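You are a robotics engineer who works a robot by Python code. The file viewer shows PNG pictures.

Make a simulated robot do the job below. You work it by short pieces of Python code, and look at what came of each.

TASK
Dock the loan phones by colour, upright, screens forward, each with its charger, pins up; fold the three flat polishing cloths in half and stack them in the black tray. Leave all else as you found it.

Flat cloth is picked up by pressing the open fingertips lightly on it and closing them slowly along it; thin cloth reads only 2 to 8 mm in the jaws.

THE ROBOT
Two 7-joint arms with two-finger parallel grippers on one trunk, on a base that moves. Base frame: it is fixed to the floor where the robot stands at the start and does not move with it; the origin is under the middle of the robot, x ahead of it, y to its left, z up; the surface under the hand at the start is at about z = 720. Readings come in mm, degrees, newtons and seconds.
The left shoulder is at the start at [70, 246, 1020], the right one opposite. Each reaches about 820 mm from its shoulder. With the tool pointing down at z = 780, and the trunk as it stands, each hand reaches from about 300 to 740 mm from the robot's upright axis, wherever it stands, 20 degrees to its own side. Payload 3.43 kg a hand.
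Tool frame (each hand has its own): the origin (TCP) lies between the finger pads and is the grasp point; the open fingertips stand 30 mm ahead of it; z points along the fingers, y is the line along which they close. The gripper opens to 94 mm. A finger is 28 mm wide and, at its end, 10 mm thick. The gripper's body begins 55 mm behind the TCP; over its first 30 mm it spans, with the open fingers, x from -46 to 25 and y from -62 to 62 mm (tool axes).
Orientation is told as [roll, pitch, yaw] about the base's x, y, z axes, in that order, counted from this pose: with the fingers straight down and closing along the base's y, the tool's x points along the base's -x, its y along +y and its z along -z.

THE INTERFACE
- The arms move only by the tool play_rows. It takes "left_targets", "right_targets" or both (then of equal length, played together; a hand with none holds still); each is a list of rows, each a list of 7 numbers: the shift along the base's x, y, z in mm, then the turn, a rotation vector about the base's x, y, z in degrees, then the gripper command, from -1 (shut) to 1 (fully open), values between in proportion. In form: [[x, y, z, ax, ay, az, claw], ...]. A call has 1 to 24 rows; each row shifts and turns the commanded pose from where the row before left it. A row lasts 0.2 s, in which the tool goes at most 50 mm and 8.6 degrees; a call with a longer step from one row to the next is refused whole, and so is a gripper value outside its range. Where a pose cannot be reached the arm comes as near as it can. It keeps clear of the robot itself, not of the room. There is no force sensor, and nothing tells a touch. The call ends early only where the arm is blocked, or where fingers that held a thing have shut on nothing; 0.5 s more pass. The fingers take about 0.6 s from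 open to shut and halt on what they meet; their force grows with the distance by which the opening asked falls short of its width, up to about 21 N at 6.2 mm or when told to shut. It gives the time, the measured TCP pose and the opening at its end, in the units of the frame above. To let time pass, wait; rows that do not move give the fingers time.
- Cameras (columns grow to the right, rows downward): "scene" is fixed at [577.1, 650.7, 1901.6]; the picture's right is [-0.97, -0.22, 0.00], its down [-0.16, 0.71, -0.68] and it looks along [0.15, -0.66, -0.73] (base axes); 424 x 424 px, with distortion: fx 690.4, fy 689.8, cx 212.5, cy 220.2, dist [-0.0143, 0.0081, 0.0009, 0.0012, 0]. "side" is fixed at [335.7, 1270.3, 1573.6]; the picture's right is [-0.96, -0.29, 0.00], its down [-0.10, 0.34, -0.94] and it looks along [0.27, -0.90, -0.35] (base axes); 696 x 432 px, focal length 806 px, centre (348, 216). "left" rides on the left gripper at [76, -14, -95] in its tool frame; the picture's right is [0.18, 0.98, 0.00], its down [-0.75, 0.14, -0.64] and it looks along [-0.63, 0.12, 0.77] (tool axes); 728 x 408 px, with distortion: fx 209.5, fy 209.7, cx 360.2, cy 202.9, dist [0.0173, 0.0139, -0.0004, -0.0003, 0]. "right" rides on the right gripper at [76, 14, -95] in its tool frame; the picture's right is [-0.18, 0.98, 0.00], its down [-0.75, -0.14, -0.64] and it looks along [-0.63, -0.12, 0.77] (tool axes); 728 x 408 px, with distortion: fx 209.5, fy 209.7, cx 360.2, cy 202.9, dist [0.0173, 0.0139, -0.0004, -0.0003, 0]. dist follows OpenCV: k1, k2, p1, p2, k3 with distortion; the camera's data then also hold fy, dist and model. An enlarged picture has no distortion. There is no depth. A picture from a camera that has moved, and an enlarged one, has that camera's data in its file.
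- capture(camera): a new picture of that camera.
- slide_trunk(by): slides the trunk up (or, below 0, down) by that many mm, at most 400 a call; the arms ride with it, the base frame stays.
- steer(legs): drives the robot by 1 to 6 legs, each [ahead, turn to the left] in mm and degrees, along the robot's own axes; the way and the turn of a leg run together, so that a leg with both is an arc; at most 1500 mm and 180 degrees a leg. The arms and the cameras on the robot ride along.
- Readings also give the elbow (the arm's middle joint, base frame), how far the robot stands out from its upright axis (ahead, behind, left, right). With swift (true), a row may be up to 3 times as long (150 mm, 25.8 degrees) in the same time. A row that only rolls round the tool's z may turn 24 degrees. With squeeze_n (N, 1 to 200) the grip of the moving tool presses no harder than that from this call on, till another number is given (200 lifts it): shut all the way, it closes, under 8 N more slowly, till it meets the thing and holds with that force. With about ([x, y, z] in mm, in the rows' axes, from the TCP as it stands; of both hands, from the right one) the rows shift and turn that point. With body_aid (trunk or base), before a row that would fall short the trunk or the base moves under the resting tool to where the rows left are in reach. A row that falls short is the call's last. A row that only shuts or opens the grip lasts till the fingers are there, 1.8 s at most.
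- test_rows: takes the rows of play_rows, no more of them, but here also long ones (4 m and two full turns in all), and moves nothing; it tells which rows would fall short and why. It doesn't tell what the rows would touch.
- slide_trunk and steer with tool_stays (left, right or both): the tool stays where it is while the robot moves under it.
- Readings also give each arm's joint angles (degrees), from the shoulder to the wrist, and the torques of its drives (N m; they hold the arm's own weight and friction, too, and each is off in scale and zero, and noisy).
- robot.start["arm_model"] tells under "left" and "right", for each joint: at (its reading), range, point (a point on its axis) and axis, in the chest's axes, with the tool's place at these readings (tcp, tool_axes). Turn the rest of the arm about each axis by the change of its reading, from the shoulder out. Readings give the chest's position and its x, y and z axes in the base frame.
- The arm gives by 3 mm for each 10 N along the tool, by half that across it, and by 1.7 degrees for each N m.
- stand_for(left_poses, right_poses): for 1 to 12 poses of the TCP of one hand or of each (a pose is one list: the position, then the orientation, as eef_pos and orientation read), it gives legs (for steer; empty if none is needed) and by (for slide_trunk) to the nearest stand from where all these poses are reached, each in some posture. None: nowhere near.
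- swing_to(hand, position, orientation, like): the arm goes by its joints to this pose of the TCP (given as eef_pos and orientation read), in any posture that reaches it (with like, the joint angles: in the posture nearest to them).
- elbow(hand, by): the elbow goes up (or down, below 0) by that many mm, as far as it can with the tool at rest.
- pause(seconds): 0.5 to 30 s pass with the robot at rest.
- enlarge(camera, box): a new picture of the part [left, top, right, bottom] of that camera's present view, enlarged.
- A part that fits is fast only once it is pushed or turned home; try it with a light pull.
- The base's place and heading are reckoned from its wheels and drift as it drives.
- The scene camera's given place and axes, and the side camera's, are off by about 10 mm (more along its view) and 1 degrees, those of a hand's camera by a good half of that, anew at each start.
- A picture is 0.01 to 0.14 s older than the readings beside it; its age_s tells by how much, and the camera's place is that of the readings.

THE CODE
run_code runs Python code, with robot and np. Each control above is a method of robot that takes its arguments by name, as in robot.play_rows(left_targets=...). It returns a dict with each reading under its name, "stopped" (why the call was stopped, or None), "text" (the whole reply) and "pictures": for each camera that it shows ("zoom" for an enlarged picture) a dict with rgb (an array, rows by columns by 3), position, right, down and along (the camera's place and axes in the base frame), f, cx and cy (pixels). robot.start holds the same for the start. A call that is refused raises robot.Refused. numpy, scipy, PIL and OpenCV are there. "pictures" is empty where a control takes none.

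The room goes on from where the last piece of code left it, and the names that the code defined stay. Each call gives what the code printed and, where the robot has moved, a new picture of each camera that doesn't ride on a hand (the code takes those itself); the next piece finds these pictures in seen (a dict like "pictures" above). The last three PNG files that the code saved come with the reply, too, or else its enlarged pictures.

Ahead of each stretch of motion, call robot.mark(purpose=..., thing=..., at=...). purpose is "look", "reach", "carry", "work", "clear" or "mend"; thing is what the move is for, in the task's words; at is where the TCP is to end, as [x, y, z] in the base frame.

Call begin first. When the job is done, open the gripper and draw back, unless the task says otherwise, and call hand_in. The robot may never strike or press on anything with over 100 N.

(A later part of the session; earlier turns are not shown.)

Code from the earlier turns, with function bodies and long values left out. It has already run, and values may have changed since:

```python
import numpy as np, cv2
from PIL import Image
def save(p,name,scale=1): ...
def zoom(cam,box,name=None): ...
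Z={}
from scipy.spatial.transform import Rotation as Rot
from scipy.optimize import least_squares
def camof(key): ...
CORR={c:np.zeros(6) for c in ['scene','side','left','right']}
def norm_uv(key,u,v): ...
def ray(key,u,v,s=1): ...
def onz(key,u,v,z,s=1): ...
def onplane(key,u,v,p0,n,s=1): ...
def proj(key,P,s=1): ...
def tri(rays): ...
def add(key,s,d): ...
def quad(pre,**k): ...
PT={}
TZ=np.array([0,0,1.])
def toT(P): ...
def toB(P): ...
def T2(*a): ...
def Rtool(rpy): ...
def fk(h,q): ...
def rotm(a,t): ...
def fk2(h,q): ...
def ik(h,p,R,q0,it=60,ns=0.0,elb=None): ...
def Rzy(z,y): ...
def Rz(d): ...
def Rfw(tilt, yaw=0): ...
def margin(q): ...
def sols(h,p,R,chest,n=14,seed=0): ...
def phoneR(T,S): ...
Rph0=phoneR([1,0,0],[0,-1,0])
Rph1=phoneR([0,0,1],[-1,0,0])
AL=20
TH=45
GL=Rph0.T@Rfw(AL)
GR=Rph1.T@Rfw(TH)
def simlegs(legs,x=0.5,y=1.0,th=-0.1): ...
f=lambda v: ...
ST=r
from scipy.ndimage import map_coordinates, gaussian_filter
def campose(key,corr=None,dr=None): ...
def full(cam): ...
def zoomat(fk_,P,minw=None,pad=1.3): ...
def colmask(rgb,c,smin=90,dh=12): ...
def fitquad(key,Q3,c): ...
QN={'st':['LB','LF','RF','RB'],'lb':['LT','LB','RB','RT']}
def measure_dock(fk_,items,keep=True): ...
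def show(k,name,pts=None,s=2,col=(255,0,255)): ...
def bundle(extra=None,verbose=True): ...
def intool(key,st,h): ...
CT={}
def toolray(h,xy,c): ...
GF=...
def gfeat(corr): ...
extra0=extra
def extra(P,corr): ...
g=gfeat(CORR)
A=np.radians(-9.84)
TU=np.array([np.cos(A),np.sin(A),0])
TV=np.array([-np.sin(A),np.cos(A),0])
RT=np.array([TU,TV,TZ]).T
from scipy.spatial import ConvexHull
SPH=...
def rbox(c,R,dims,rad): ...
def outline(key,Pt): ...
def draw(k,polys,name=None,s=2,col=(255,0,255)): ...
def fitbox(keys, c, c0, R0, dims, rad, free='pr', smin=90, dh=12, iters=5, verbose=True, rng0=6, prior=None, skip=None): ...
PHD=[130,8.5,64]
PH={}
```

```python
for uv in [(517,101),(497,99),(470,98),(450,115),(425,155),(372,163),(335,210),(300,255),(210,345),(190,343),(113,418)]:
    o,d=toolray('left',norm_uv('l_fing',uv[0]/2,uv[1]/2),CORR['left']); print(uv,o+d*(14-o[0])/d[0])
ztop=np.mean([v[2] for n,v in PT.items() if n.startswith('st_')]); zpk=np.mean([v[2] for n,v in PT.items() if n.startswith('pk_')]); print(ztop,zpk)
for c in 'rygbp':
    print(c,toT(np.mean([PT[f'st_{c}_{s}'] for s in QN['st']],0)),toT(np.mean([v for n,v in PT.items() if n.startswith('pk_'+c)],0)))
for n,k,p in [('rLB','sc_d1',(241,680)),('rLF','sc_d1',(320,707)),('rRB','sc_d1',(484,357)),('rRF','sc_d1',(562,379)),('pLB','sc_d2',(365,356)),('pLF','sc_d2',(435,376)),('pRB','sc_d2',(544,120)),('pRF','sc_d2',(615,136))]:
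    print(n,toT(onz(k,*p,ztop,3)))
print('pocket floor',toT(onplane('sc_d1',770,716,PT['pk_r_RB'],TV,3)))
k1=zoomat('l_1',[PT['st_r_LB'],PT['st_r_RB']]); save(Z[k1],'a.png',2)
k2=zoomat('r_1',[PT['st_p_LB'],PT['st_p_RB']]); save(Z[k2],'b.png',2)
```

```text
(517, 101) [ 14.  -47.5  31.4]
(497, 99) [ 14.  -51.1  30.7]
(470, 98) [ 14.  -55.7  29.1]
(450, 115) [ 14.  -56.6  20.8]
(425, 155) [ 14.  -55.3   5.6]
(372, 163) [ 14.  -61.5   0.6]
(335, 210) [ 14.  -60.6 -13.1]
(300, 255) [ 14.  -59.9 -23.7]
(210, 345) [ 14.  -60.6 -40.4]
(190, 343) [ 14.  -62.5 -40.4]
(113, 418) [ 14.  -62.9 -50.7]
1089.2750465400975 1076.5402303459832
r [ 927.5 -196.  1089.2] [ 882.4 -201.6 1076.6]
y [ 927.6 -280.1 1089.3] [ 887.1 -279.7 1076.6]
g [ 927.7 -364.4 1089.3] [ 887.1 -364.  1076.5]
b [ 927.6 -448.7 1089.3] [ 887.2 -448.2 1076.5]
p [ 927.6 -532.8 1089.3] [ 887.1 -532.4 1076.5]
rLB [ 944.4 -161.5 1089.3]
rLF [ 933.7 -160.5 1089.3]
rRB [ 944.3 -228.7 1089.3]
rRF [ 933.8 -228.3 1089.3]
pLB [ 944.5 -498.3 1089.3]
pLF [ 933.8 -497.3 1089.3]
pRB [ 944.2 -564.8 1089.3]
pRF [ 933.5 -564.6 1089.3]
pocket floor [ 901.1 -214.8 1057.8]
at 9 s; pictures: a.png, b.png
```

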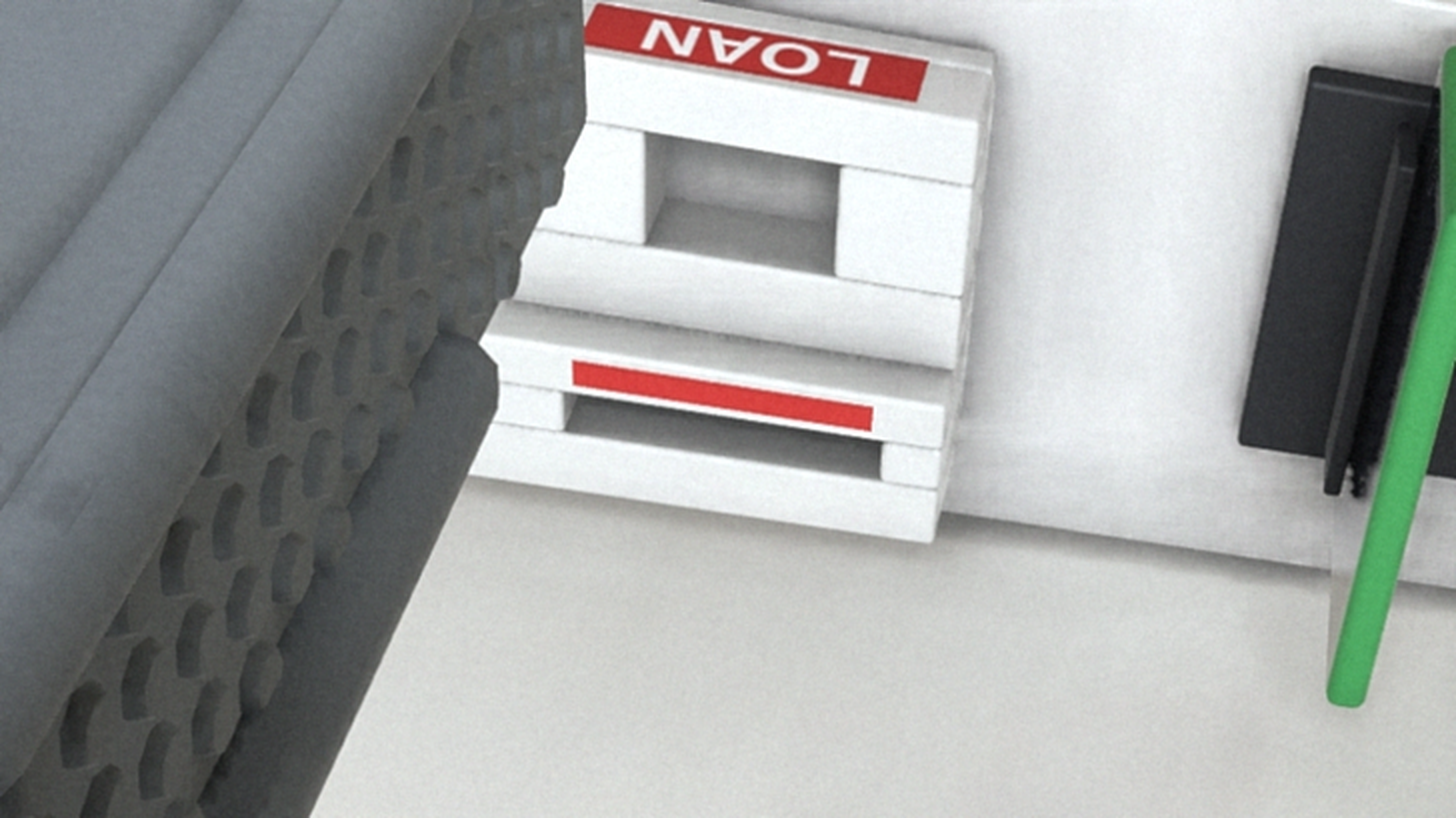

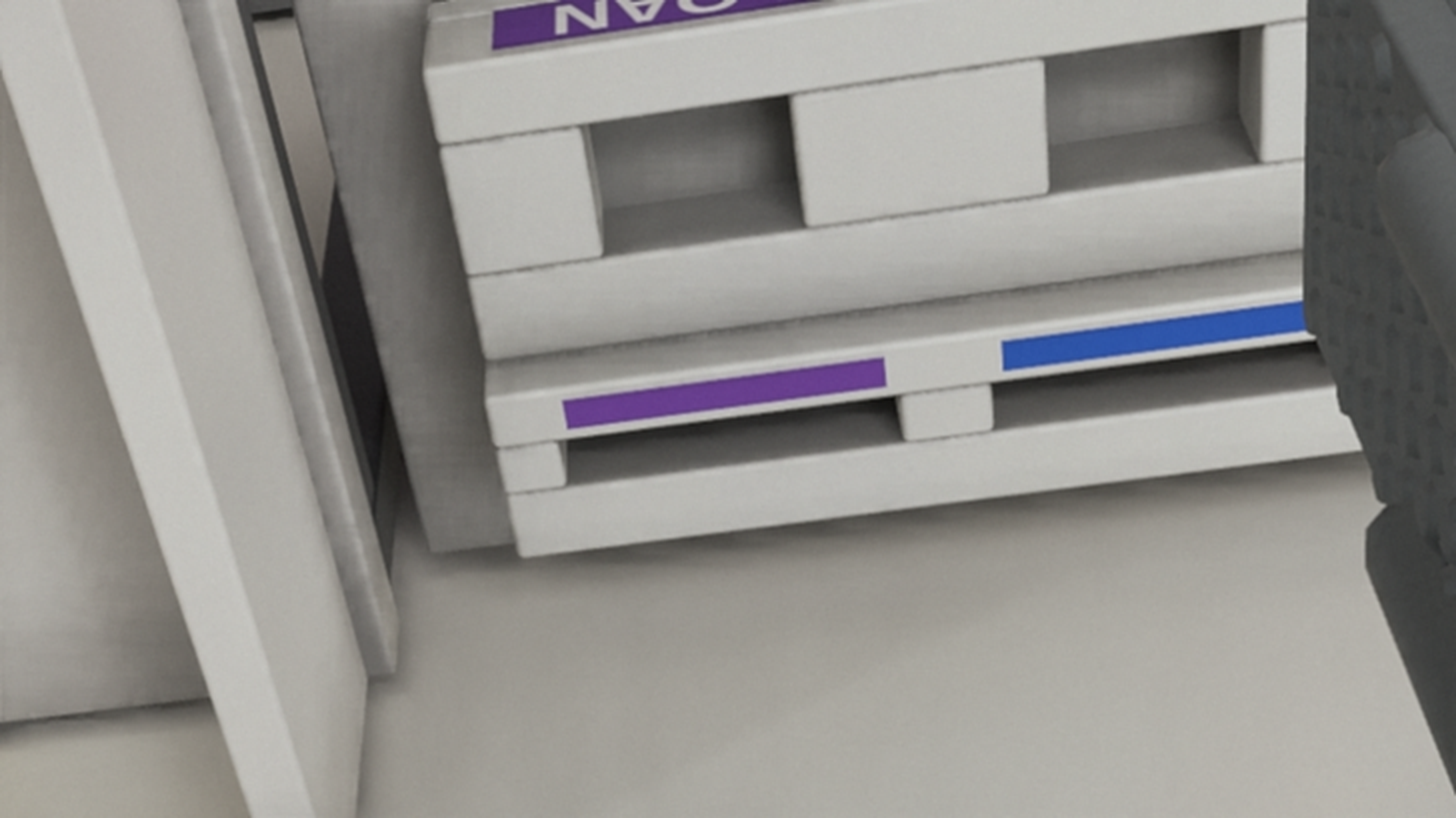

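```python
print('panel top front',T2(('sd_right',765,345,2),('r_1',626,291,2)),'top back',T2(('sd_right',243,298,2),('r_1',686,453,2)))
SLOTV=dict(zip('rygbp',[-196.0,-280.2,-364.4,-448.6,-532.8])); SLOTU=939.1; FLOOR=1057.5
RACKV=dict(zip('ybprg',[164.2,109.1,54.0,-1.0,-56.0]))
GRIP={'left':94.,'right':94.}
def pose(h,st=None):
    st=st or ST; return toT(st[h+'_eef_pos']),RT.T@Rtool(st[h+'_orientation'])
def dense(start,wps,v,w):
    # wps: (p,R,width or None,[speed]); returns timed samples (in rows), corners rounded
    ts=[0];P=[start[0]];Rs=[start[1]];G=[start[2]]
    for wp in wps:
        p=np.array(wp[0],float) if wp[0] is not None else P[-1]; R=wp[1] if wp[1] is not None else Rs[-1]; g=wp[2] if len(wp)>2 and wp[2] is not None else G[-1]; sp=wp[3] if len(wp)>3 else v
        ang=np.degrees(np.linalg.norm(Rot.from_matrix(R@Rs[-1].T).as_rotvec()))
        dt=max(np.linalg.norm(p-P[-1])/sp,ang/w,1e-3) if sp>0 else -sp
        ts.append(ts[-1]+dt);P.append(p);Rs.append(R);G.append(g)
    return np.array(ts),np.array(P),Rot.from_matrix(np.array(Rs)),np.array(G)
def sample(d,tt,blur):
    from scipy.spatial.transform import Slerp
    ts,P,Rs,G=d; sl=Slerp(ts,Rs); out=[]; off=np.linspace(-blur/2,blur/2,9)
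    for t in tt:
        u=np.clip(t+off,0,ts[-1]); out.append((np.array([np.interp(u,ts,P[:,i]).mean() for i in range(3)]),sl(u).mean().as_matrix(),float(np.interp(t,ts,G))))
    return out
def plan(left=None,right=None,v=42,w=7.8,blur=1.6,sync=False,st=None):
    D={h:dense((*pose(h,st),GRIP[h]),wp,v,w) for h,wp in (('left',left),('right',right)) if wp}
    T=max(d[0][-1] for d in D.values()); n=int(np.ceil(T+blur-1e-6)); out={}
    for h,d in D.items():
        Th=d[0][-1] if sync else T
        d=(d[0]*(T/Th),)+d[1:]; out[h]=sample(d,-blur/2+(np.arange(1,n+1)/n)*(T+blur),blur)
    return out
def torows(h,path,st=None):
    p,R=pose(h,st); rows=[]
    for q,Q,g in path:
        rows.append([*toB(q-p),*toB(np.degrees(Rot.from_matrix(Q@R.T).as_rotvec())),float(np.clip(2*g/94-1,-1,1))]); p,R=q,Q
    return [[float(x) for x in r] for r in rows]
def status(st=None):
    st=st or ST
    for h in ('left','right'):
        p,R=pose(h,st); print(h,p,'z',np.round(R[:,2],3).tolist(),'y',np.round(R[:,1],3).tolist(),'w',st[h+'_gripper_width'],'q',np.round(st[h+'_joint angles']).astype(int).tolist(),'elb',toT(st[h+'_elbow']).round(0))
    print('t',st['t'],'chest z',st['chest position'][2],'stopped',st['stopped'])
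def play(paths,quiet=False,**kw):
    global ST
    n=len(next(iter(paths.values()))); rows={h:torows(h,p) for h,p in paths.items()}; k=int(np.ceil(n/24)); m=int(np.ceil(n/k))
    for i in range(0,n,m):
        ST=robot.play_rows(**{h+'_targets':r[i:i+m] for h,r in rows.items()},**kw)
        for h in paths: GRIP[h]=paths[h][min(n,i+m)-1][2]
        if ST['stopped']: print('STOPPED',ST['text'][:600]); break
    for h,p in paths.items():
        q,Q=pose(h); e=q-p[-1][0]; a=np.degrees(Rot.from_matrix(Q@p[-1][1].T).as_rotvec())
        if not quiet: print(h,n,'rows; error',e,np.round(a,2).tolist())
    if not quiet: status()
    return not ST['stopped']
def test(paths,step=1):
    rows={h:torows(h,p[step-1::step]+([p[-1]] if len(p)%step else [])) for h,p in paths.items()}
    r=robot.test_rows(**{h+'_targets':x for h,x in rows.items()}); print(r['text'])
def chestT(st=None):
    st=st or ST; return toT(st['chest position']),RT.T@np.array(st['chest axes']).T
def sim(h,path,q0=None,dz=0,every=3,ns=1):
    c,C=chestT(); c=c+[0,0,dz]; q=np.array(ST[h+'_joint angles'] if q0 is None else q0,float)
    for i,(p,R,g) in enumerate(path):
        qo=q; q,e,pts=ik(h,(p-c)@C,C.T@R,q,it=14,ns=ns*0.5)
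        if i%every==0 or i==len(path)-1 or e>1 or np.abs(q-qo).max()>25: print(f'  {i:2d}',p.round(0),q.round(0),'elb',(c+C@pts[3]).round(0),'m',round(margin(q)),'dq',round(np.abs(q-qo).max()),'ERR %.1f'%e if e>1 else '')
    return q
def mark(purpose,thing,p): robot.mark(purpose=purpose,thing=thing,at=[float(x) for x in toB(p)])
# grips in the phone's frame (origin: middle of its bottom end; axes top, screen, width)
gL=np.array([24,0,-13.]); gR=np.array([108,0,0.])-12*GR[:,2]
psi=-48; Rh=Rz(psi)@Rph0; Ph=np.array([715,-150,1185.])
def rackpose(c): return np.array([832.5,RACKV[c],1087.])
status()
HL=(Ph+Rh@gL,Rh@GL); HR=(Ph+Rh@gR,Rh@GR)
pk=rackpose('p')+Rph0@gL; RL=Rfw(AL)
pre=pk-75*RL[:,2]
pa=plan(left=[(pre,RL,32)],right=[(HR[0]-100*HR[1][:,2],HR[1],86)])
for h in pa: print(h); q=sim(h,pa[h])
test(pa)
```

```text
panel top front (array([ 790.4, -625.1, 1157.1]), array([0.2, 0.2])) top back (array([ 989.9, -618.1, 1156.7]), array([0.2, 0.2]))
left [ 646.9  -99.1 1409.1] z [0.002, 0.0, -1.0] y [-0.016, 1.0, 0.0] w 94.1 q [164, 0, 39, 49, 59, -160, 103] elb [ 401.   46. 1421.]
right [ 730.3 -535.7 1386.5] z [0.002, 0.0, -1.0] y [-0.016, 1.0, 0.0] w 94.1 q [155, 11, -1, 36, 96, 162, 96] elb [ 452. -482. 1395.]
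t 8.9 chest z 1150.1 stopped None
left
   0 [ 652.  -94. 1400.] [ 164.    3.   43.   55.   44. -148.   95.] elb [ 398.   64. 1423.] m 6 dq 15 
   3 [ 693.  -49. 1316.] [ 162.   29.   57.   91.  -16. -104.   81.] elb [ 393.  183. 1398.] m 8 dq 17 
   6 [ 737.   -0. 1227.] [149.  50.  64. 118. -65. -85.  89.] elb [ 412.  273. 1318.] m 21 dq 16 
   9 [ 779.   46. 1140.] [ 129.   66.   62.  131. -119.  -72.  101.] elb [ 412.  321. 1228.] m 13 dq 18 
  12 [ 786.   54. 1126.] [ 122.   68.   64.  131. -128.  -70.  102.] elb [ 411.  326. 1209.] m 13 dq 1 
  13 [ 786.   54. 1126.] [ 121.   69.   65.  131. -128.  -70.  102.] elb [ 412.  326. 1207.] m 13 dq 1 
right
   0 [ 732. -531. 1381.] [156.  12.   1.  38. 100. 159. 101.] elb [ 449. -486. 1396.] m 5 dq 5 
   3 [ 743. -486. 1335.] [158.  26.  19.  55. 122. 133. 138.] elb [ 430. -546. 1385.] m 12 dq 11 
   6 [ 756. -439. 1286.] [153.  44.  35.  72. 138. 108. 162.] elb [ 429. -614. 1336.] m 10 dq 8 
   9 [ 768. -392. 1237.] [138.  57.  50.  84. 152.  85. 169.] elb [ 441. -657. 1268.] m 3 dq 7 
  12 [ 780. -347. 1190.] [106.  63.  78.  91. 164.  69. 164.] elb [ 462. -670. 1186.] m 0 dq 15 ERR 2.1
  13 [ 781. -342. 1185.] [ 99.  63.  84.  91. 164.  68. 164.] elb [ 465. -670. 1171.] m 0 dq 7 
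every row is in reach
at 9 s; pictures: scene, side
```

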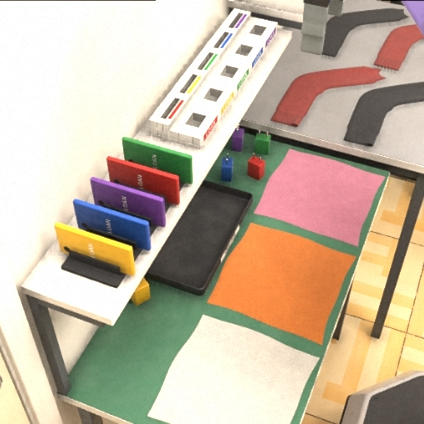

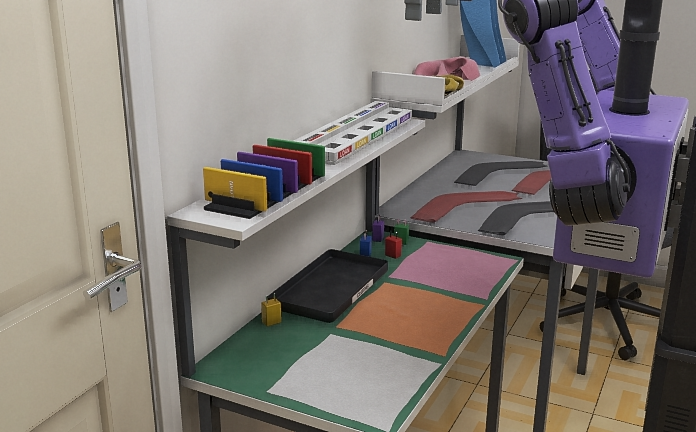

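```python
def seg(a,wps,v=42,w=7.8):
    d=dense((a[0],a[1],50),wps,v,w); n=int(np.ceil(d[0][-1]+1.6)); return sample(d,-.8+np.arange(1,n+1)/n*(d[0][-1]+1.6),1.6)
def simsum(h,path,q,dz=0):
    c,C=chestT(); c=c+[0,0,dz]; Q=[];E=[]
    for p,R,g in path:
        q,e,pts=ik(h,(p-c)@C,C.T@R,q,it=14,ns=.5); Q.append(q);E.append(e)
    Q=np.array(Q); return q,'min',Q.min(0).round(0),'max',Q.max(0).round(0),'dq',np.abs(np.diff(Q,axis=0)).max().round(0),'err',np.round(max(E),1)
def dockpose(c,dz): return np.array([SLOTU,SLOTV[c],FLOOR+dz])+Rph1@gR
RR=Rfw(TH); preH=(HR[0]-100*HR[1][:,2],HR[1])
c0,C0=chestT()
for q0,e in sols('right',(preH[0]-c0)@C0,C0.T@preH[1],np.zeros(3),n=25):
    print('start',q0.round(0),(c0+C0@e).round(0)); q=q0
    for c in 'pr':
        out=simsum('right',seg(preH,[HR,(dockpose(c,60)-[50,0,0],RR),(dockpose(c,45),RR),(dockpose(c,0),RR),(dockpose(c,0)-60*RR[:,2],RR),preH]),q); q=out[0]; print('   ',c,*out[1:])
for q0,e in sols('left',(pre-c0)@C0,C0.T@RL,np.zeros(3),n=25):
    print('start',q0.round(0),(c0+C0@e).round(0)); q=q0; a=(pre,RL)
    for c in 'pyg':
        k=rackpose(c)+Rph0@gL; wps=[(k-75*RL[:,2],RL),(k,RL),(k+[0,0,25],RL),(k+[-100,0,80],RL),HL,(HL[0]-70*HL[1][:,2],HL[1])]
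        out=simsum('left',seg(a,wps),q); a=wps[-1]; q=out[0]; print('   ',c,*out[1:])
```

```text
start [ 92.  63.  93.  91.  17. -68.  24.] [ 467. -670. 1157.]
    p min [ 93.  51.  66.  75. -71. -76.  19.] max [134.  64.  92.  93.  21. -53.  50.] dq 8.0 err 0.0
    r min [ 95.   0.  46.  61. -53. -68.  16.] max [145.  63.  89.  93.  21. -44.  76.] dq 9.0 err 0.0
start [ 89.  63.  96.  91. 158.  68. 168.] [ 467. -669. 1152.]
    p min [ 89.  21.   3.  75. 143.  36. 163.] max [163.  63.  97.  93. 164.  68. 172.] dq 11.0 err 4.7
    r min [ 93. -23.   2.  60. 162.  39. 164.] max [159.  63.  92.  93. 164.  68. 172.] dq 12.0 err 95.9
start [145.  32.  10.  91.  88. -93.  -4.] [ 475. -574. 1336.]
    p min [141.  -1. -19.  75.  40. -90. -23.] max [162.  43.  22.  93.  87. -38.  -2.] dq 6.0 err 0.0
    r min [106. -19.  14.  60. -22. -80. -10.] max [159.  62.  75.  93.  71. -41.  55.] dq 9.0 err 0.0
start [123.  58.  53.  91.  41. -71.   9.] [ 464. -659. 1228.]
    p min [104.  42.  34.  75. -58. -70.   3.] max [154.  63.  77.  93.  42. -55.  43.] dq 8.0 err 0.0
    r min [ 96.  -2.  42.  61. -49. -68.  13.] max [148.  63.  88.  93.  25. -42.  74.] dq 9.0 err 0.0
start [ 145.   13.   -7.   91. -138.  114.  105.] [ 490. -493. 1365.]
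    p min [ 139.  -20.  -46.   75. -138.   56.  102.] max [ 154.   12.   -1.   93. -123.  119.  116.] dq 7.0 err 0.0
    r min [ 145.  -23.  -11.   64. -164.   43.  103.] max [ 162.   17.    2.   93. -120.  116.  172.] dq 13.0 err 95.1
start [ 109.   70.   78.  131.   11.   73. -122.] [ 414.  329. 1185.]
    p min [ 108.   53.   74.  118.   11.   34. -148.] max [ 132.   71.   78.  135.   72.   75. -118.] dq 8.0 err 0.0
    y min [ 119.   54.   63.  116.   23.   32. -148.] max [ 134.   89.   74.  136.   72.   61. -124.] dq 7.0 err 0.0
    g min [ 121.   38.   61.  114.   12.   31. -147.] max [ 136.   62.   74.  135.   73.   82. -102.] dq 13.0 err 0.0
start [ 117.   69.   69.  131. -128.  -71.  101.] [ 413.  327. 1200.]
    p min [ 112.   53.   70.  118. -133.  -75.   50.] max [122.  71.  84. 135. -90. -38. 101.] dq 8.0 err 0.0
    y min [ 109.   55.   74.  116. -131.  -61.   50.] max [122.  89.  85. 136. -90. -39.  78.] dq 7.0 err 0.0
    g min [ 108.   42.   75.  114. -128.  -91.   50.] max [121.  64.  87. 135. -90. -40. 115.] dq 13.0 err 0.0
start [ 135.   65.   51.  131.   14.   67. -110.] [ 407.  320. 1237.]
    p min [ 127.   52.   52.  118.   13.   30. -147.] max [ 138.   68.   70.  135.   73.   70. -106.] dq 8.0 err 0.0
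    y min [ 121.   53.   61.  116.   23.   32. -148.] max [ 137.   89.   73.  136.   72.   61. -124.] dq 7.0 err 0.0
    g min [ 121.   38.   61.  114.   12.   31. -147.] max [ 136.   62.   74.  135.   73.   82. -102.] dq 13.0 err 0.0
start [165.  35.  16. 131.  16.  47. -69.] [ 386.  227. 1375.]
    p min [ 143.   37.   18.  118.   14.   21. -143.] max [169.  58.  57. 135.  78.  52. -71.] dq 11.0 err 0.0
    y min [ 125.   53.   55.  116.   23.   28. -147.] max [ 149.   89.   72.  136.   74.   61. -122.] dq 8.0 err 0.0
    g min [ 121.   38.   61.  114.   12.   31. -147.] max [ 136.   62.   73.  135.   73.   82. -102.] dq 14.0 err 0.0
at 9 s; pictures: none, as the robot has not moved
```

```python
def rpy(R): return [float(x) for x in Rot.from_matrix(RT@R@np.diag([-1,1,-1.])).as_euler('xyz',degrees=True)]
def swingsim(h,p,R,like):
    c,C=chestT(); q1,e,_=ik(h,(p-c)@C,C.T@R,like); q0=np.array(ST[h+'_joint angles']); print('end',q1.round(0),round(e,2))
    for s in np.linspace(0,1,11):
        pp,Rr,pts,_=fk2(h,q0+(q1-q0)*s); print('  tip',(c+C@(pp+30*Rr[:,2])).round(0),'wrist',(c+C@pts[5]).round(0),'elb',(c+C@pts[3]).round(0))
    return q1
waitR=(HR[0]-130*HR[1][:,2]+[-40,0,0],HR[1]); print(waitR[0],rpy(waitR[1]))
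q1=swingsim('right',*waitR,[115,60,60,95,35,-70,10])
```

```text
[ 739.8 -372.1 1185. ] [90.0, 0.0, -12.840000000000009]
end [122.  71.  58. 100.  31. -70.  15.] 0.0
  tip [ 730. -536. 1357.] wrist [ 730. -536. 1577.] elb [ 452. -482. 1395.]
  tip [ 753. -629. 1303.] wrist [ 767. -564. 1512.] elb [ 464. -508. 1380.]
  tip [ 796. -701. 1262.] wrist [ 794. -582. 1448.] elb [ 472. -533. 1364.]
  tip [ 858. -738. 1231.] wrist [ 809. -590. 1386.] elb [ 478. -558. 1345.]
  tip [ 927. -733. 1205.] wrist [ 816. -592. 1331.] elb [ 480. -581. 1325.]
  tip [ 985. -686. 1187.] wrist [ 814. -588. 1285.] elb [ 479. -604. 1303.]
  tip [1014. -606. 1180.] wrist [ 806. -582. 1248.] elb [ 474. -624. 1282.]
  tip [1000. -512. 1185.] wrist [ 792. -575. 1220.] elb [ 466. -644. 1260.]
  tip [ 943. -427. 1196.] wrist [ 775. -569. 1201.] elb [ 454. -661. 1239.]
  tip [ 850. -367. 1199.] wrist [ 754. -564. 1190.] elb [ 439. -677. 1219.]
  tip [ 741. -342. 1185.] wrist [ 730. -562. 1185.] elb [ 420. -690. 1200.]
at 9 s; pictures: none, as the robot has not moved
```

```python
for p in ([620,-400,1290],[640,-430,1300]):
    print(p); q1=swingsim('right',np.array(p,float),HR[1],[135,65,45,115,40,-60,0])
```

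```text
[620, -400, 1290]
end [165.  93.  41. 118.  15. -71.  47.] 0.0
  tip [ 730. -536. 1357.] wrist [ 730. -536. 1577.] elb [ 452. -482. 1395.]
  tip [ 731. -654. 1319.] wrist [ 741. -589. 1530.] elb [ 444. -520. 1388.]
  tip [ 752. -747. 1296.] wrist [ 746. -627. 1480.] elb [ 435. -556. 1377.]
  tip [ 797. -803. 1283.] wrist [ 746. -649. 1432.] elb [ 423. -590. 1361.]
  tip [ 857. -810. 1281.] wrist [ 741. -658. 1389.] elb [ 411. -621. 1340.]
  tip [ 911. -766. 1291.] wrist [ 731. -656. 1354.] elb [ 398. -648. 1316.]
  tip [ 934. -681. 1312.] wrist [ 717. -647. 1327.] elb [ 384. -671. 1288.]
  tip [ 908. -577. 1337.] wrist [ 698. -634. 1309.] elb [ 371. -690. 1256.]
  tip [ 834. -478. 1352.] wrist [ 673. -619. 1298.] elb [ 358. -705. 1223.]
  tip [ 728. -405. 1339.] wrist [ 644. -604. 1293.] elb [ 345. -714. 1187.]
  tip [ 622. -370. 1290.] wrist [ 610. -590. 1290.] elb [ 333. -717. 1150.]
[640, -430, 1300]
end [164.  89.  41. 110.  21. -77.  47.] 0.0
  tip [ 730. -536. 1357.] wrist [ 730. -536. 1577.] elb [ 452. -482. 1395.]
  tip [ 734. -654. 1324.] wrist [ 740. -587. 1533.] elb [ 445. -518. 1389.]
  tip [ 757. -747. 1305.] wrist [ 745. -625. 1488.] elb [ 436. -553. 1378.]
  tip [ 804. -804. 1299.] wrist [ 746. -649. 1444.] elb [ 426. -586. 1363.]
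  tip [ 864. -813. 1302.] wrist [ 742. -661. 1403.] elb [ 414. -615. 1344.]
  tip [ 917. -774. 1316.] wrist [ 734. -664. 1370.] elb [ 402. -642. 1321.]
  tip [ 939. -694. 1338.] wrist [ 721. -660. 1343.] elb [ 389. -666. 1295.]
  tip [ 915. -595. 1360.] wrist [ 705. -652. 1324.] elb [ 376. -685. 1266.]
  tip [ 844. -501. 1370.] wrist [ 684. -641. 1311.] elb [ 363. -700. 1234.]
  tip [ 743. -432. 1352.] wrist [ 659. -630. 1304.] elb [ 350. -711. 1201.]
  tip [ 642. -400. 1300.] wrist [ 630. -620. 1300.] elb [ 338. -716. 1166.]
at 9 s; pictures: none, as the robot has not moved
```

```python
FL=np.diag([-1,-1,1.])
RR=Rfw(TH)@FL; GR=Rph1.T@RR
def setH(psi,rho,P):
    global Rh,Ph,HL,HR,preH
    Rh=Rz(psi)@Rot.from_euler('x',-rho,degrees=True).as_matrix()@Rph0; Ph=np.array(P,float)
    HL=(Ph+Rh@gL,Rh@GL); HR=(Ph+Rh@gR,Rh@GR); preH=(HR[0]-90*HR[1][:,2],HR[1])
for psi,rho in ((-48,0),(-55,20),(-55,35),(-55,50),(-60,35)):
    setH(psi,rho,[715,-170,1185]); print(psi,rho,'S',Rh[:,1].round(2).tolist(),'zR',HR[1][:,2].round(2).tolist(),'turn R',np.degrees(Rot.from_matrix(RR@HR[1].T).magnitude()).round(),'turn L',np.degrees(Rot.from_matrix(RL@HL[1].T).magnitude()).round())
    p0,R0=pose('right'); mid=((p0+preH[0])/2,Rot.from_matrix([Rz(90)@R0@np.eye(3)]).mean().as_matrix())
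    for sgn in (1,-1):
        Rm=Rz(sgn*90)@R0; rv=Rot.from_matrix(preH[1]@R0.T).as_rotvec()
    out=simsum('right',seg((p0,R0),[preH]),np.array(ST['right_joint angles'])); q=out[0]; print('   first',np.degrees(rv).round(),*out[1:])
    q=ik('right',(preH[0]-c0)@C0,C0.T@preH[1],[95,60,85,90,130,68,-10],ns=1)[0]
    for c in 'pr':
        out=simsum('right',seg(preH,[HR,(dockpose(c,60)-[50,0,0],RR),(dockpose(c,45),RR),(dockpose(c,0),RR),(dockpose(c,0)-60*RR[:,2],RR),preH]),q); q=out[0]; print('   ',c,*out[1:])
    q=np.array([117,69,69,131,-128,-71,101.]); a=(pre,RL)
    for c in 'yg':
        k=rackpose(c)+Rph0@gL; wps=[(k-75*RL[:,2],RL),(k,RL),(k+[0,0,25],RL),(k+[-100,0,80],RL),HL,(HL[0]-70*HL[1][:,2],HL[1])]
        out=simsum('left',seg(a,wps),q); a=wps[-1]; q=out[0]; print('   L',c,*out[1:])
```

```text
-48 0 S [-0.74, -0.67, 0.0] zR [0.05, 1.0, 0.0] turn R 97.0 turn L 48.0
   first [  -2. -125.  125.] min [78. 13.  4. 41. 83. 39. -7.] max [170.  82. 111. 114. 155. 152. 143.] dq 17.0 err 1.8
    p min [73. 52. 79. 75. 63. 60. -8.] max [123.  64. 118.  93. 149.  83.  10.] dq 7.0 err 0.0
    r min [75.  7. 70. 60. 65. 56. -6.] max [128.  62. 115.  93. 148.  80.  39.] dq 8.0 err 0.0
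   L y min [ 113.   50.   69.  115. -132.  -69.   56.] max [122.  89.  85. 135. -94. -39.  98.] dq 9.0 err 0.0
   L g min [ 108.   42.   75.  114. -128.  -91.   56.] max [122.  59.  87. 134. -94. -41. 115.] dq 11.0 err 0.0
-55 20 S [-0.77, -0.54, 0.34] zR [0.14, 0.96, -0.24] turn R 91.0 turn L 58.0
   first [   6. -100.  126.] min [97. 13.  4. 41. 89. 58. 23.] max [169.  76.  98. 108. 139. 153. 135.] dq 15.0 err 0.0
    p min [90. 52. 77. 75. 63. 58.  4.] max [125.  68. 105.  99. 138.  86.  33.] dq 7.0 err 0.0
    r min [91.  7. 70. 60. 66. 56. 25.] max [129.  67. 105.  99. 137.  80.  43.] dq 8.0 err 0.0
   L y min [ 113.   53.   69.  115. -132.  -69.   30.] max [122.  89.  87. 133. -62. -28.  98.] dq 9.0 err 0.0
   L g min [ 111.   42.   72.  114. -127.  -88.   31.] max [123.  62.  89. 131. -63. -29. 117.] dq 17.0 err 0.0
-55 35 S [-0.67, -0.47, 0.57] zR [0.07, 0.91, -0.41] turn R 90.0 turn L 64.0
   first [ 17. -84. 127.] min [104.  13.   3.  40.  96.  75.  37.] max [168.  68.  96.  97. 128. 154. 129.] dq 13.0 err 0.0
    p min [98. 52. 77. 75. 64. 70.  4.] max [126.  61. 100.  92. 127.  94.  44.] dq 6.0 err 0.0
    r min [99.  7. 70. 60. 65. 69. 33.] max [128.  60. 101.  93. 126.  83.  46.] dq 6.0 err 0.0
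   L y min [ 108.   54.   69.  115. -132.  -69.   29.] max [122.  89.  91. 132. -50. -26.  98.] dq 9.0 err 0.0
   L g min [ 105.   41.   70.  114. -127.  -88.   30.] max [124.  63.  94. 130. -51. -27. 118.] dq 17.0 err 0.0
-55 50 S [-0.53, -0.37, 0.77] zR [-0.03, 0.84, -0.54] turn R 91.0 turn L 73.0
   first [ 27. -68. 126.] min [110.  13.   3.  40. 101.  91.  43.] max [165.  58.  92.  85. 119. 155. 123.] dq 12.0 err 0.0
    p min [104.  47.  76.  71.  64.  74.   4.] max [126.  57.  96.  84. 118. 105.  51.] dq 6.0 err 0.0
    r min [104.   8.  71.  60.  64.  78.  33.] max [128.  51.  96.  84. 119.  97.  52.] dq 6.0 err 0.0
   L y min [ 101.   54.   69.  115. -132.  -69.   28.] max [122.  89.  95. 132. -38. -24.  98.] dq 9.0 err 0.0
   L g min [  97.   41.   69.  114. -127.  -87.   30.] max [127.  64.  98. 130. -41. -25. 119.] dq 16.0 err 0.0
-60 35 S [-0.71, -0.41, 0.57] zR [0.15, 0.9, -0.41] turn R 90.0 turn L 69.0
   first [ 13. -83. 123.] min [107.  13.   3.  40.  94.  71.  44.] max [169.  71.  94. 102. 128. 153. 130.] dq 14.0 err 0.0
    p min [100.  52.  76.  75.  64.  63.   4.] max [126.  66.  98.  99. 127.  91.  52.] dq 6.0 err 0.0
    r min [101.   7.  70.  60.  65.  62.  33.] max [129.  66. 100.  99. 127.  82.  53.] dq 7.0 err 0.0
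   L y min [ 104.   53.   69.  114. -132.  -69.   17.] max [122.  89.  94. 132. -38. -29.  98.] dq 10.0 err 0.0
   L g min [ 101.   41.   69.  114. -127.  -87.   19.] max [127.  62.  97. 130. -40. -29. 119.] dq 19.0 err 0.0
at 9 s; pictures: none, as the robot has not moved
```

```python
setH(-52,20,[715,-170,1185]); waitR=(HR[0]-110*HR[1][:,2],HR[1])
pa=plan(left=[(pre,RL,32)],right=[(*waitR,84)],sync=True,w=8.2)
print(len(pa['left'])); test(pa)
mark('reach','purple loan phone',pk)
play(pa)
kl=full('left'); kr=full('right'); save(Z[kl],'a.png',2); save(Z[kr],'b.png',2)
```

```text
22
every row is in reach
left 22 rows; error [-0.6 -0.7  0.4] [-0.14, 0.1, 0.06]
right 22 rows; error [-0.8 -0.   1.7] [0.14, 0.08, -0.01]
left [ 785.4   53.3 1126.1] z [0.939, 0.0, -0.344] y [-0.001, 1.0, -0.002] w 32.2 q [136, 64, 49, 132, -129, -66, 107] elb [ 408.  318. 1243.]
right [ 770.  -373.  1216.2] z [0.088, 0.967, -0.24] y [-0.271, -0.208, -0.94] w 85.1 q [114, 66, 77, 91, 149, 73, 12] elb [ 445. -677. 1204.]
t 13.8 chest z 1150.9 stopped None
at 14 s; pictures: scene, side, a.png, b.png
```

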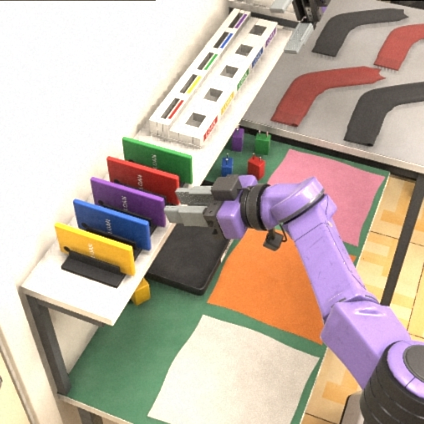

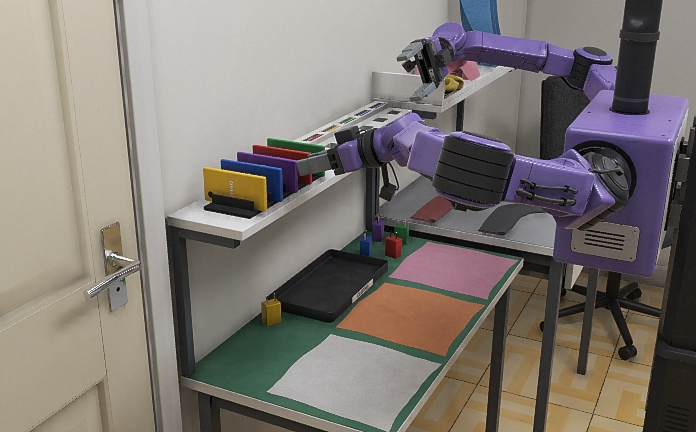

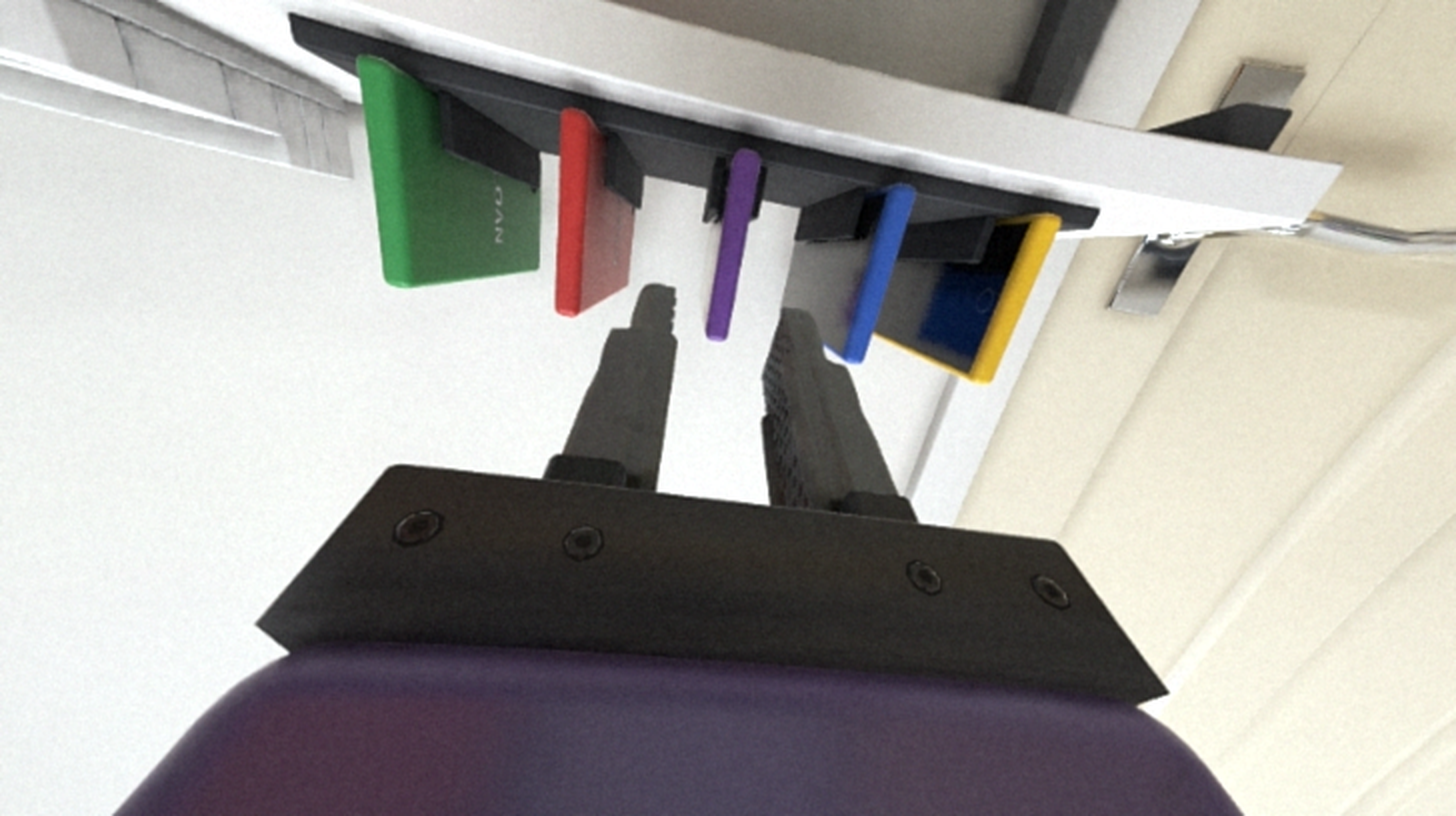

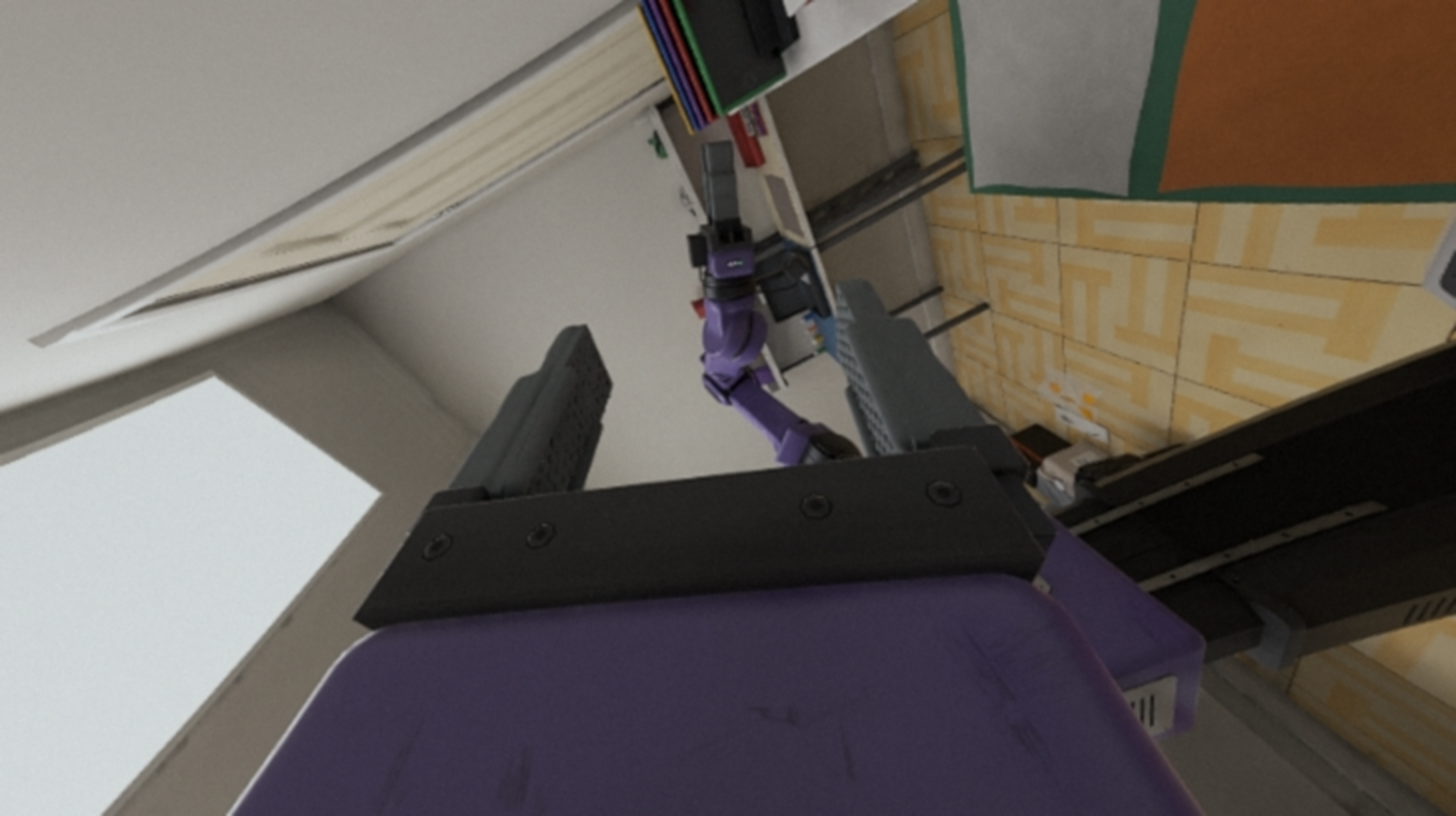

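```python
PHD=[131,8.5,64]
def phc(P,R): return P+R@[65.5,0,0]
for c in 'prb':
    k=zoomat(kl,toB(rbox(phc(rackpose(c),Rph0),Rph0,PHD,2.5)))
    f=fitbox([k,'sc_rack2','sd_rack'],c,phc(rackpose(c),Rph0),Rph0,PHD,2.5,free='pr',rng0=4)
    if c=='p': kp=k; draw(k,[outline(k,rbox(phc(rackpose(c),Rph0),Rph0,PHD,2.5))],'a.png',2)
k=zoomat('sc_tab' if 0 else full('scene'),toB([pose('left')[0]+[30,0,0],pose('left')[0]-[260,0,-90]]),pad=1.3); save(Z[k],'b.png',2)
k=zoomat(kr,toB([pose('left')[0]+[30,0,0],pose('left')[0]-[260,0,-90]]),pad=1.3); save(Z[k],'c.png',2)
```

```text
p centre [ 897.4   54.6 1087.2] turn [0.5, 0.36, 0.34] dims [131.    8.5  64. ] n {'l_z17': 39, 'sc_rack2': 50, 'sd_rack': 59} med res 0.15
r centre [ 897.5   -0.3 1087.7] turn [0.17, 0.73, 0.54] dims [131.    8.5  64. ] n {'l_z18': 50, 'sc_rack2': 55, 'sd_rack': 54} med res 0.19
b centre [ 897.4  109.9 1087.7] turn [0.39, 0.79, 0.44] dims [131.    8.5  64. ] n {'l_z19': 49, 'sc_rack2': 57, 'sd_rack': 58} med res 0.18
at 14 s; pictures: a.png, b.png, c.png
```

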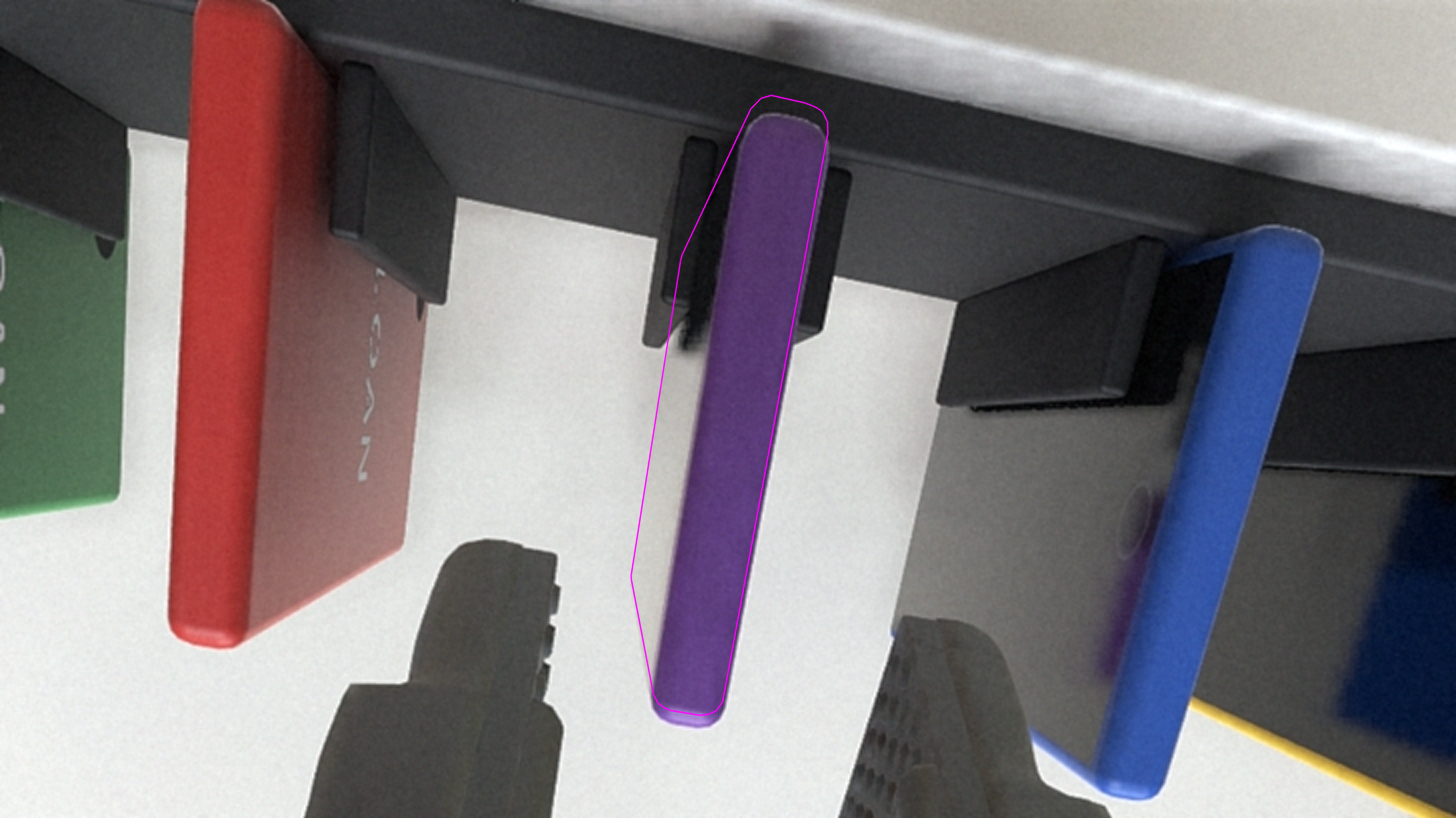

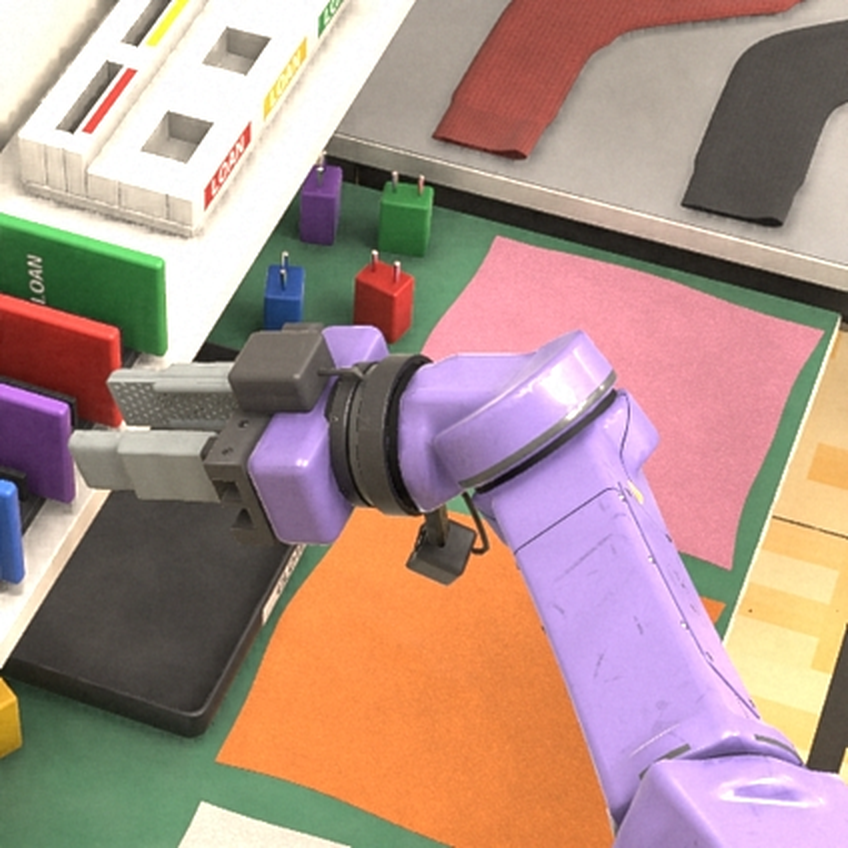

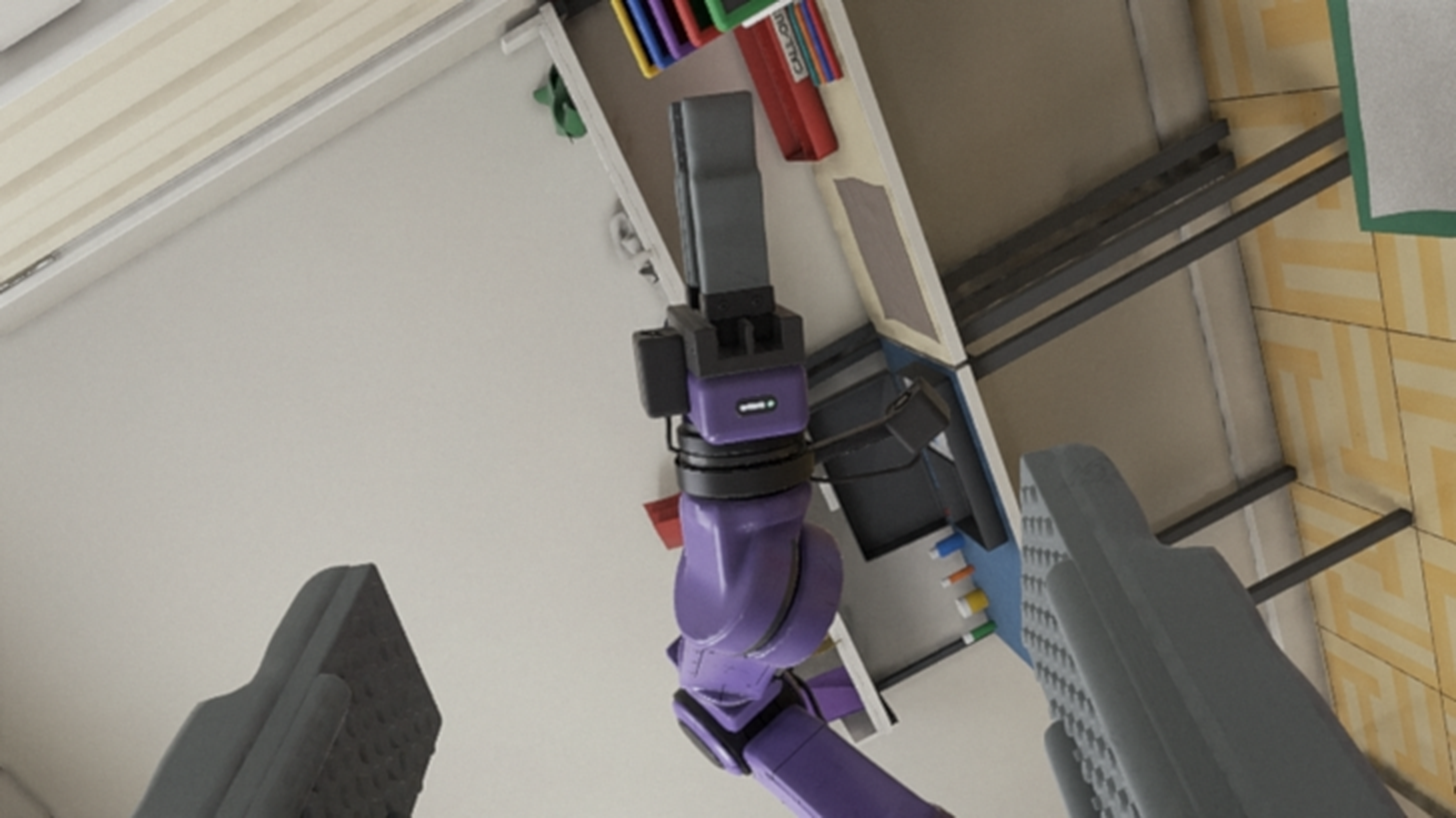

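```python
NAME=dict(r='red',y='yellow',g='green',b='blue',p='purple')
def grip(h,w,**kw):
    global ST
    hs=[h] if isinstance(h,str) else h
    ST=robot.play_rows(**{x+'_targets':[[0,0,0,0,0,0,float(np.clip(2*w/94-1,-1,1))]] for x in hs},**kw)
    for x in hs: GRIP[x]=w
    print('grip',[(x,ST[x+'_gripper_width']) for x in hs],ST['stopped'])
def pickpose(c): return rackpose(c)+Rph0@gL+[0,0.3,1]
c='p'; pk=pickpose(c)
mark('reach','purple loan phone',pk)
play(plan(left=[(pk,RL,24,25)]))
grip('left',0)
status()
```

```text
left 5 rows; error [ 0.6 -0.2 -0.4] [-0.03, -0.1, -0.15]
left [ 857.1   54.1 1100.6] z [0.94, -0.003, -0.34] y [0.003, 1.0, -0.001] w 24.4 q [128, 54, 50, 116, -137, -57, 110] elb [ 453.  289. 1251.]
right [ 770.1 -373.4 1216.1] z [0.089, 0.966, -0.241] y [-0.273, -0.209, -0.939] w 85.1 q [114, 66, 77, 91, 148, 73, 12] elb [ 445. -677. 1204.]
t 15.3 chest z 1150.9 stopped None
grip [('left', 13.1)] None
left [ 856.9   54.  1101. ] z [0.941, -0.003, -0.339] y [0.003, 1.0, -0.001] w 13.1 q [128, 54, 50, 116, -137, -57, 110] elb [ 453.  289. 1251.]
right [ 769.9 -373.3 1216.1] z [0.089, 0.966, -0.241] y [-0.273, -0.209, -0.939] w 85.1 q [114, 66, 77, 91, 148, 73, 12] elb [ 445. -677. 1204.]
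t 15.9 chest z 1150.9 stopped None
at 16 s; pictures: scene, side
```

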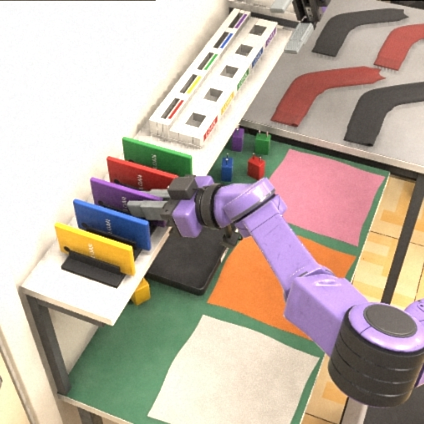

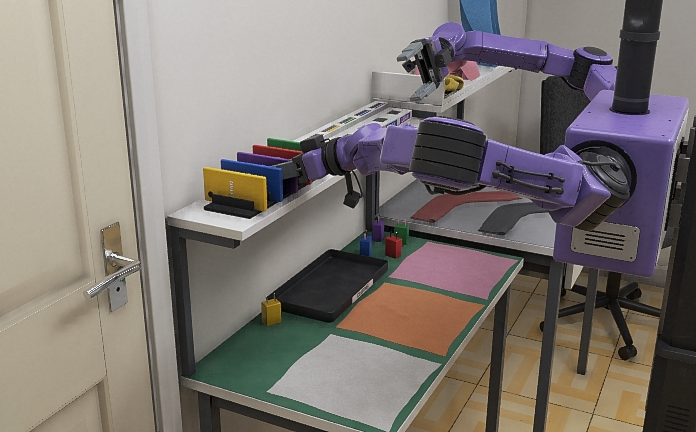

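```python
r=robot.capture(camera='left'); print(r.keys())
kl=full('left'); k=zoomat(kl,toB([pk+[30,0,-40],pk+[-30,0,20]]),pad=1.6); save(Z[k],'a.png',2)
ks=full('scene'); k=zoomat(ks,toB([pk+[50,0,-40],pk+[-40,0,20]]),pad=1.3); save(Z[k],'b.png',2)
kd=full('side'); k=zoomat(kd,toB([pk+[50,0,-40],pk+[-40,0,20]]),pad=1.3); save(Z[k],'c.png',2)
print(robot.test_rows(left_targets=[[0,0,0,0,0,0,-1]]).keys())
```

```text
dict_keys(['stopped', 'text', 'taken', 'pictures'])
dict_keys(['stopped', 'text', 'every row is in reach', 'pictures'])
at 16 s; pictures: scene, side, a.png, b.png, c.png
```

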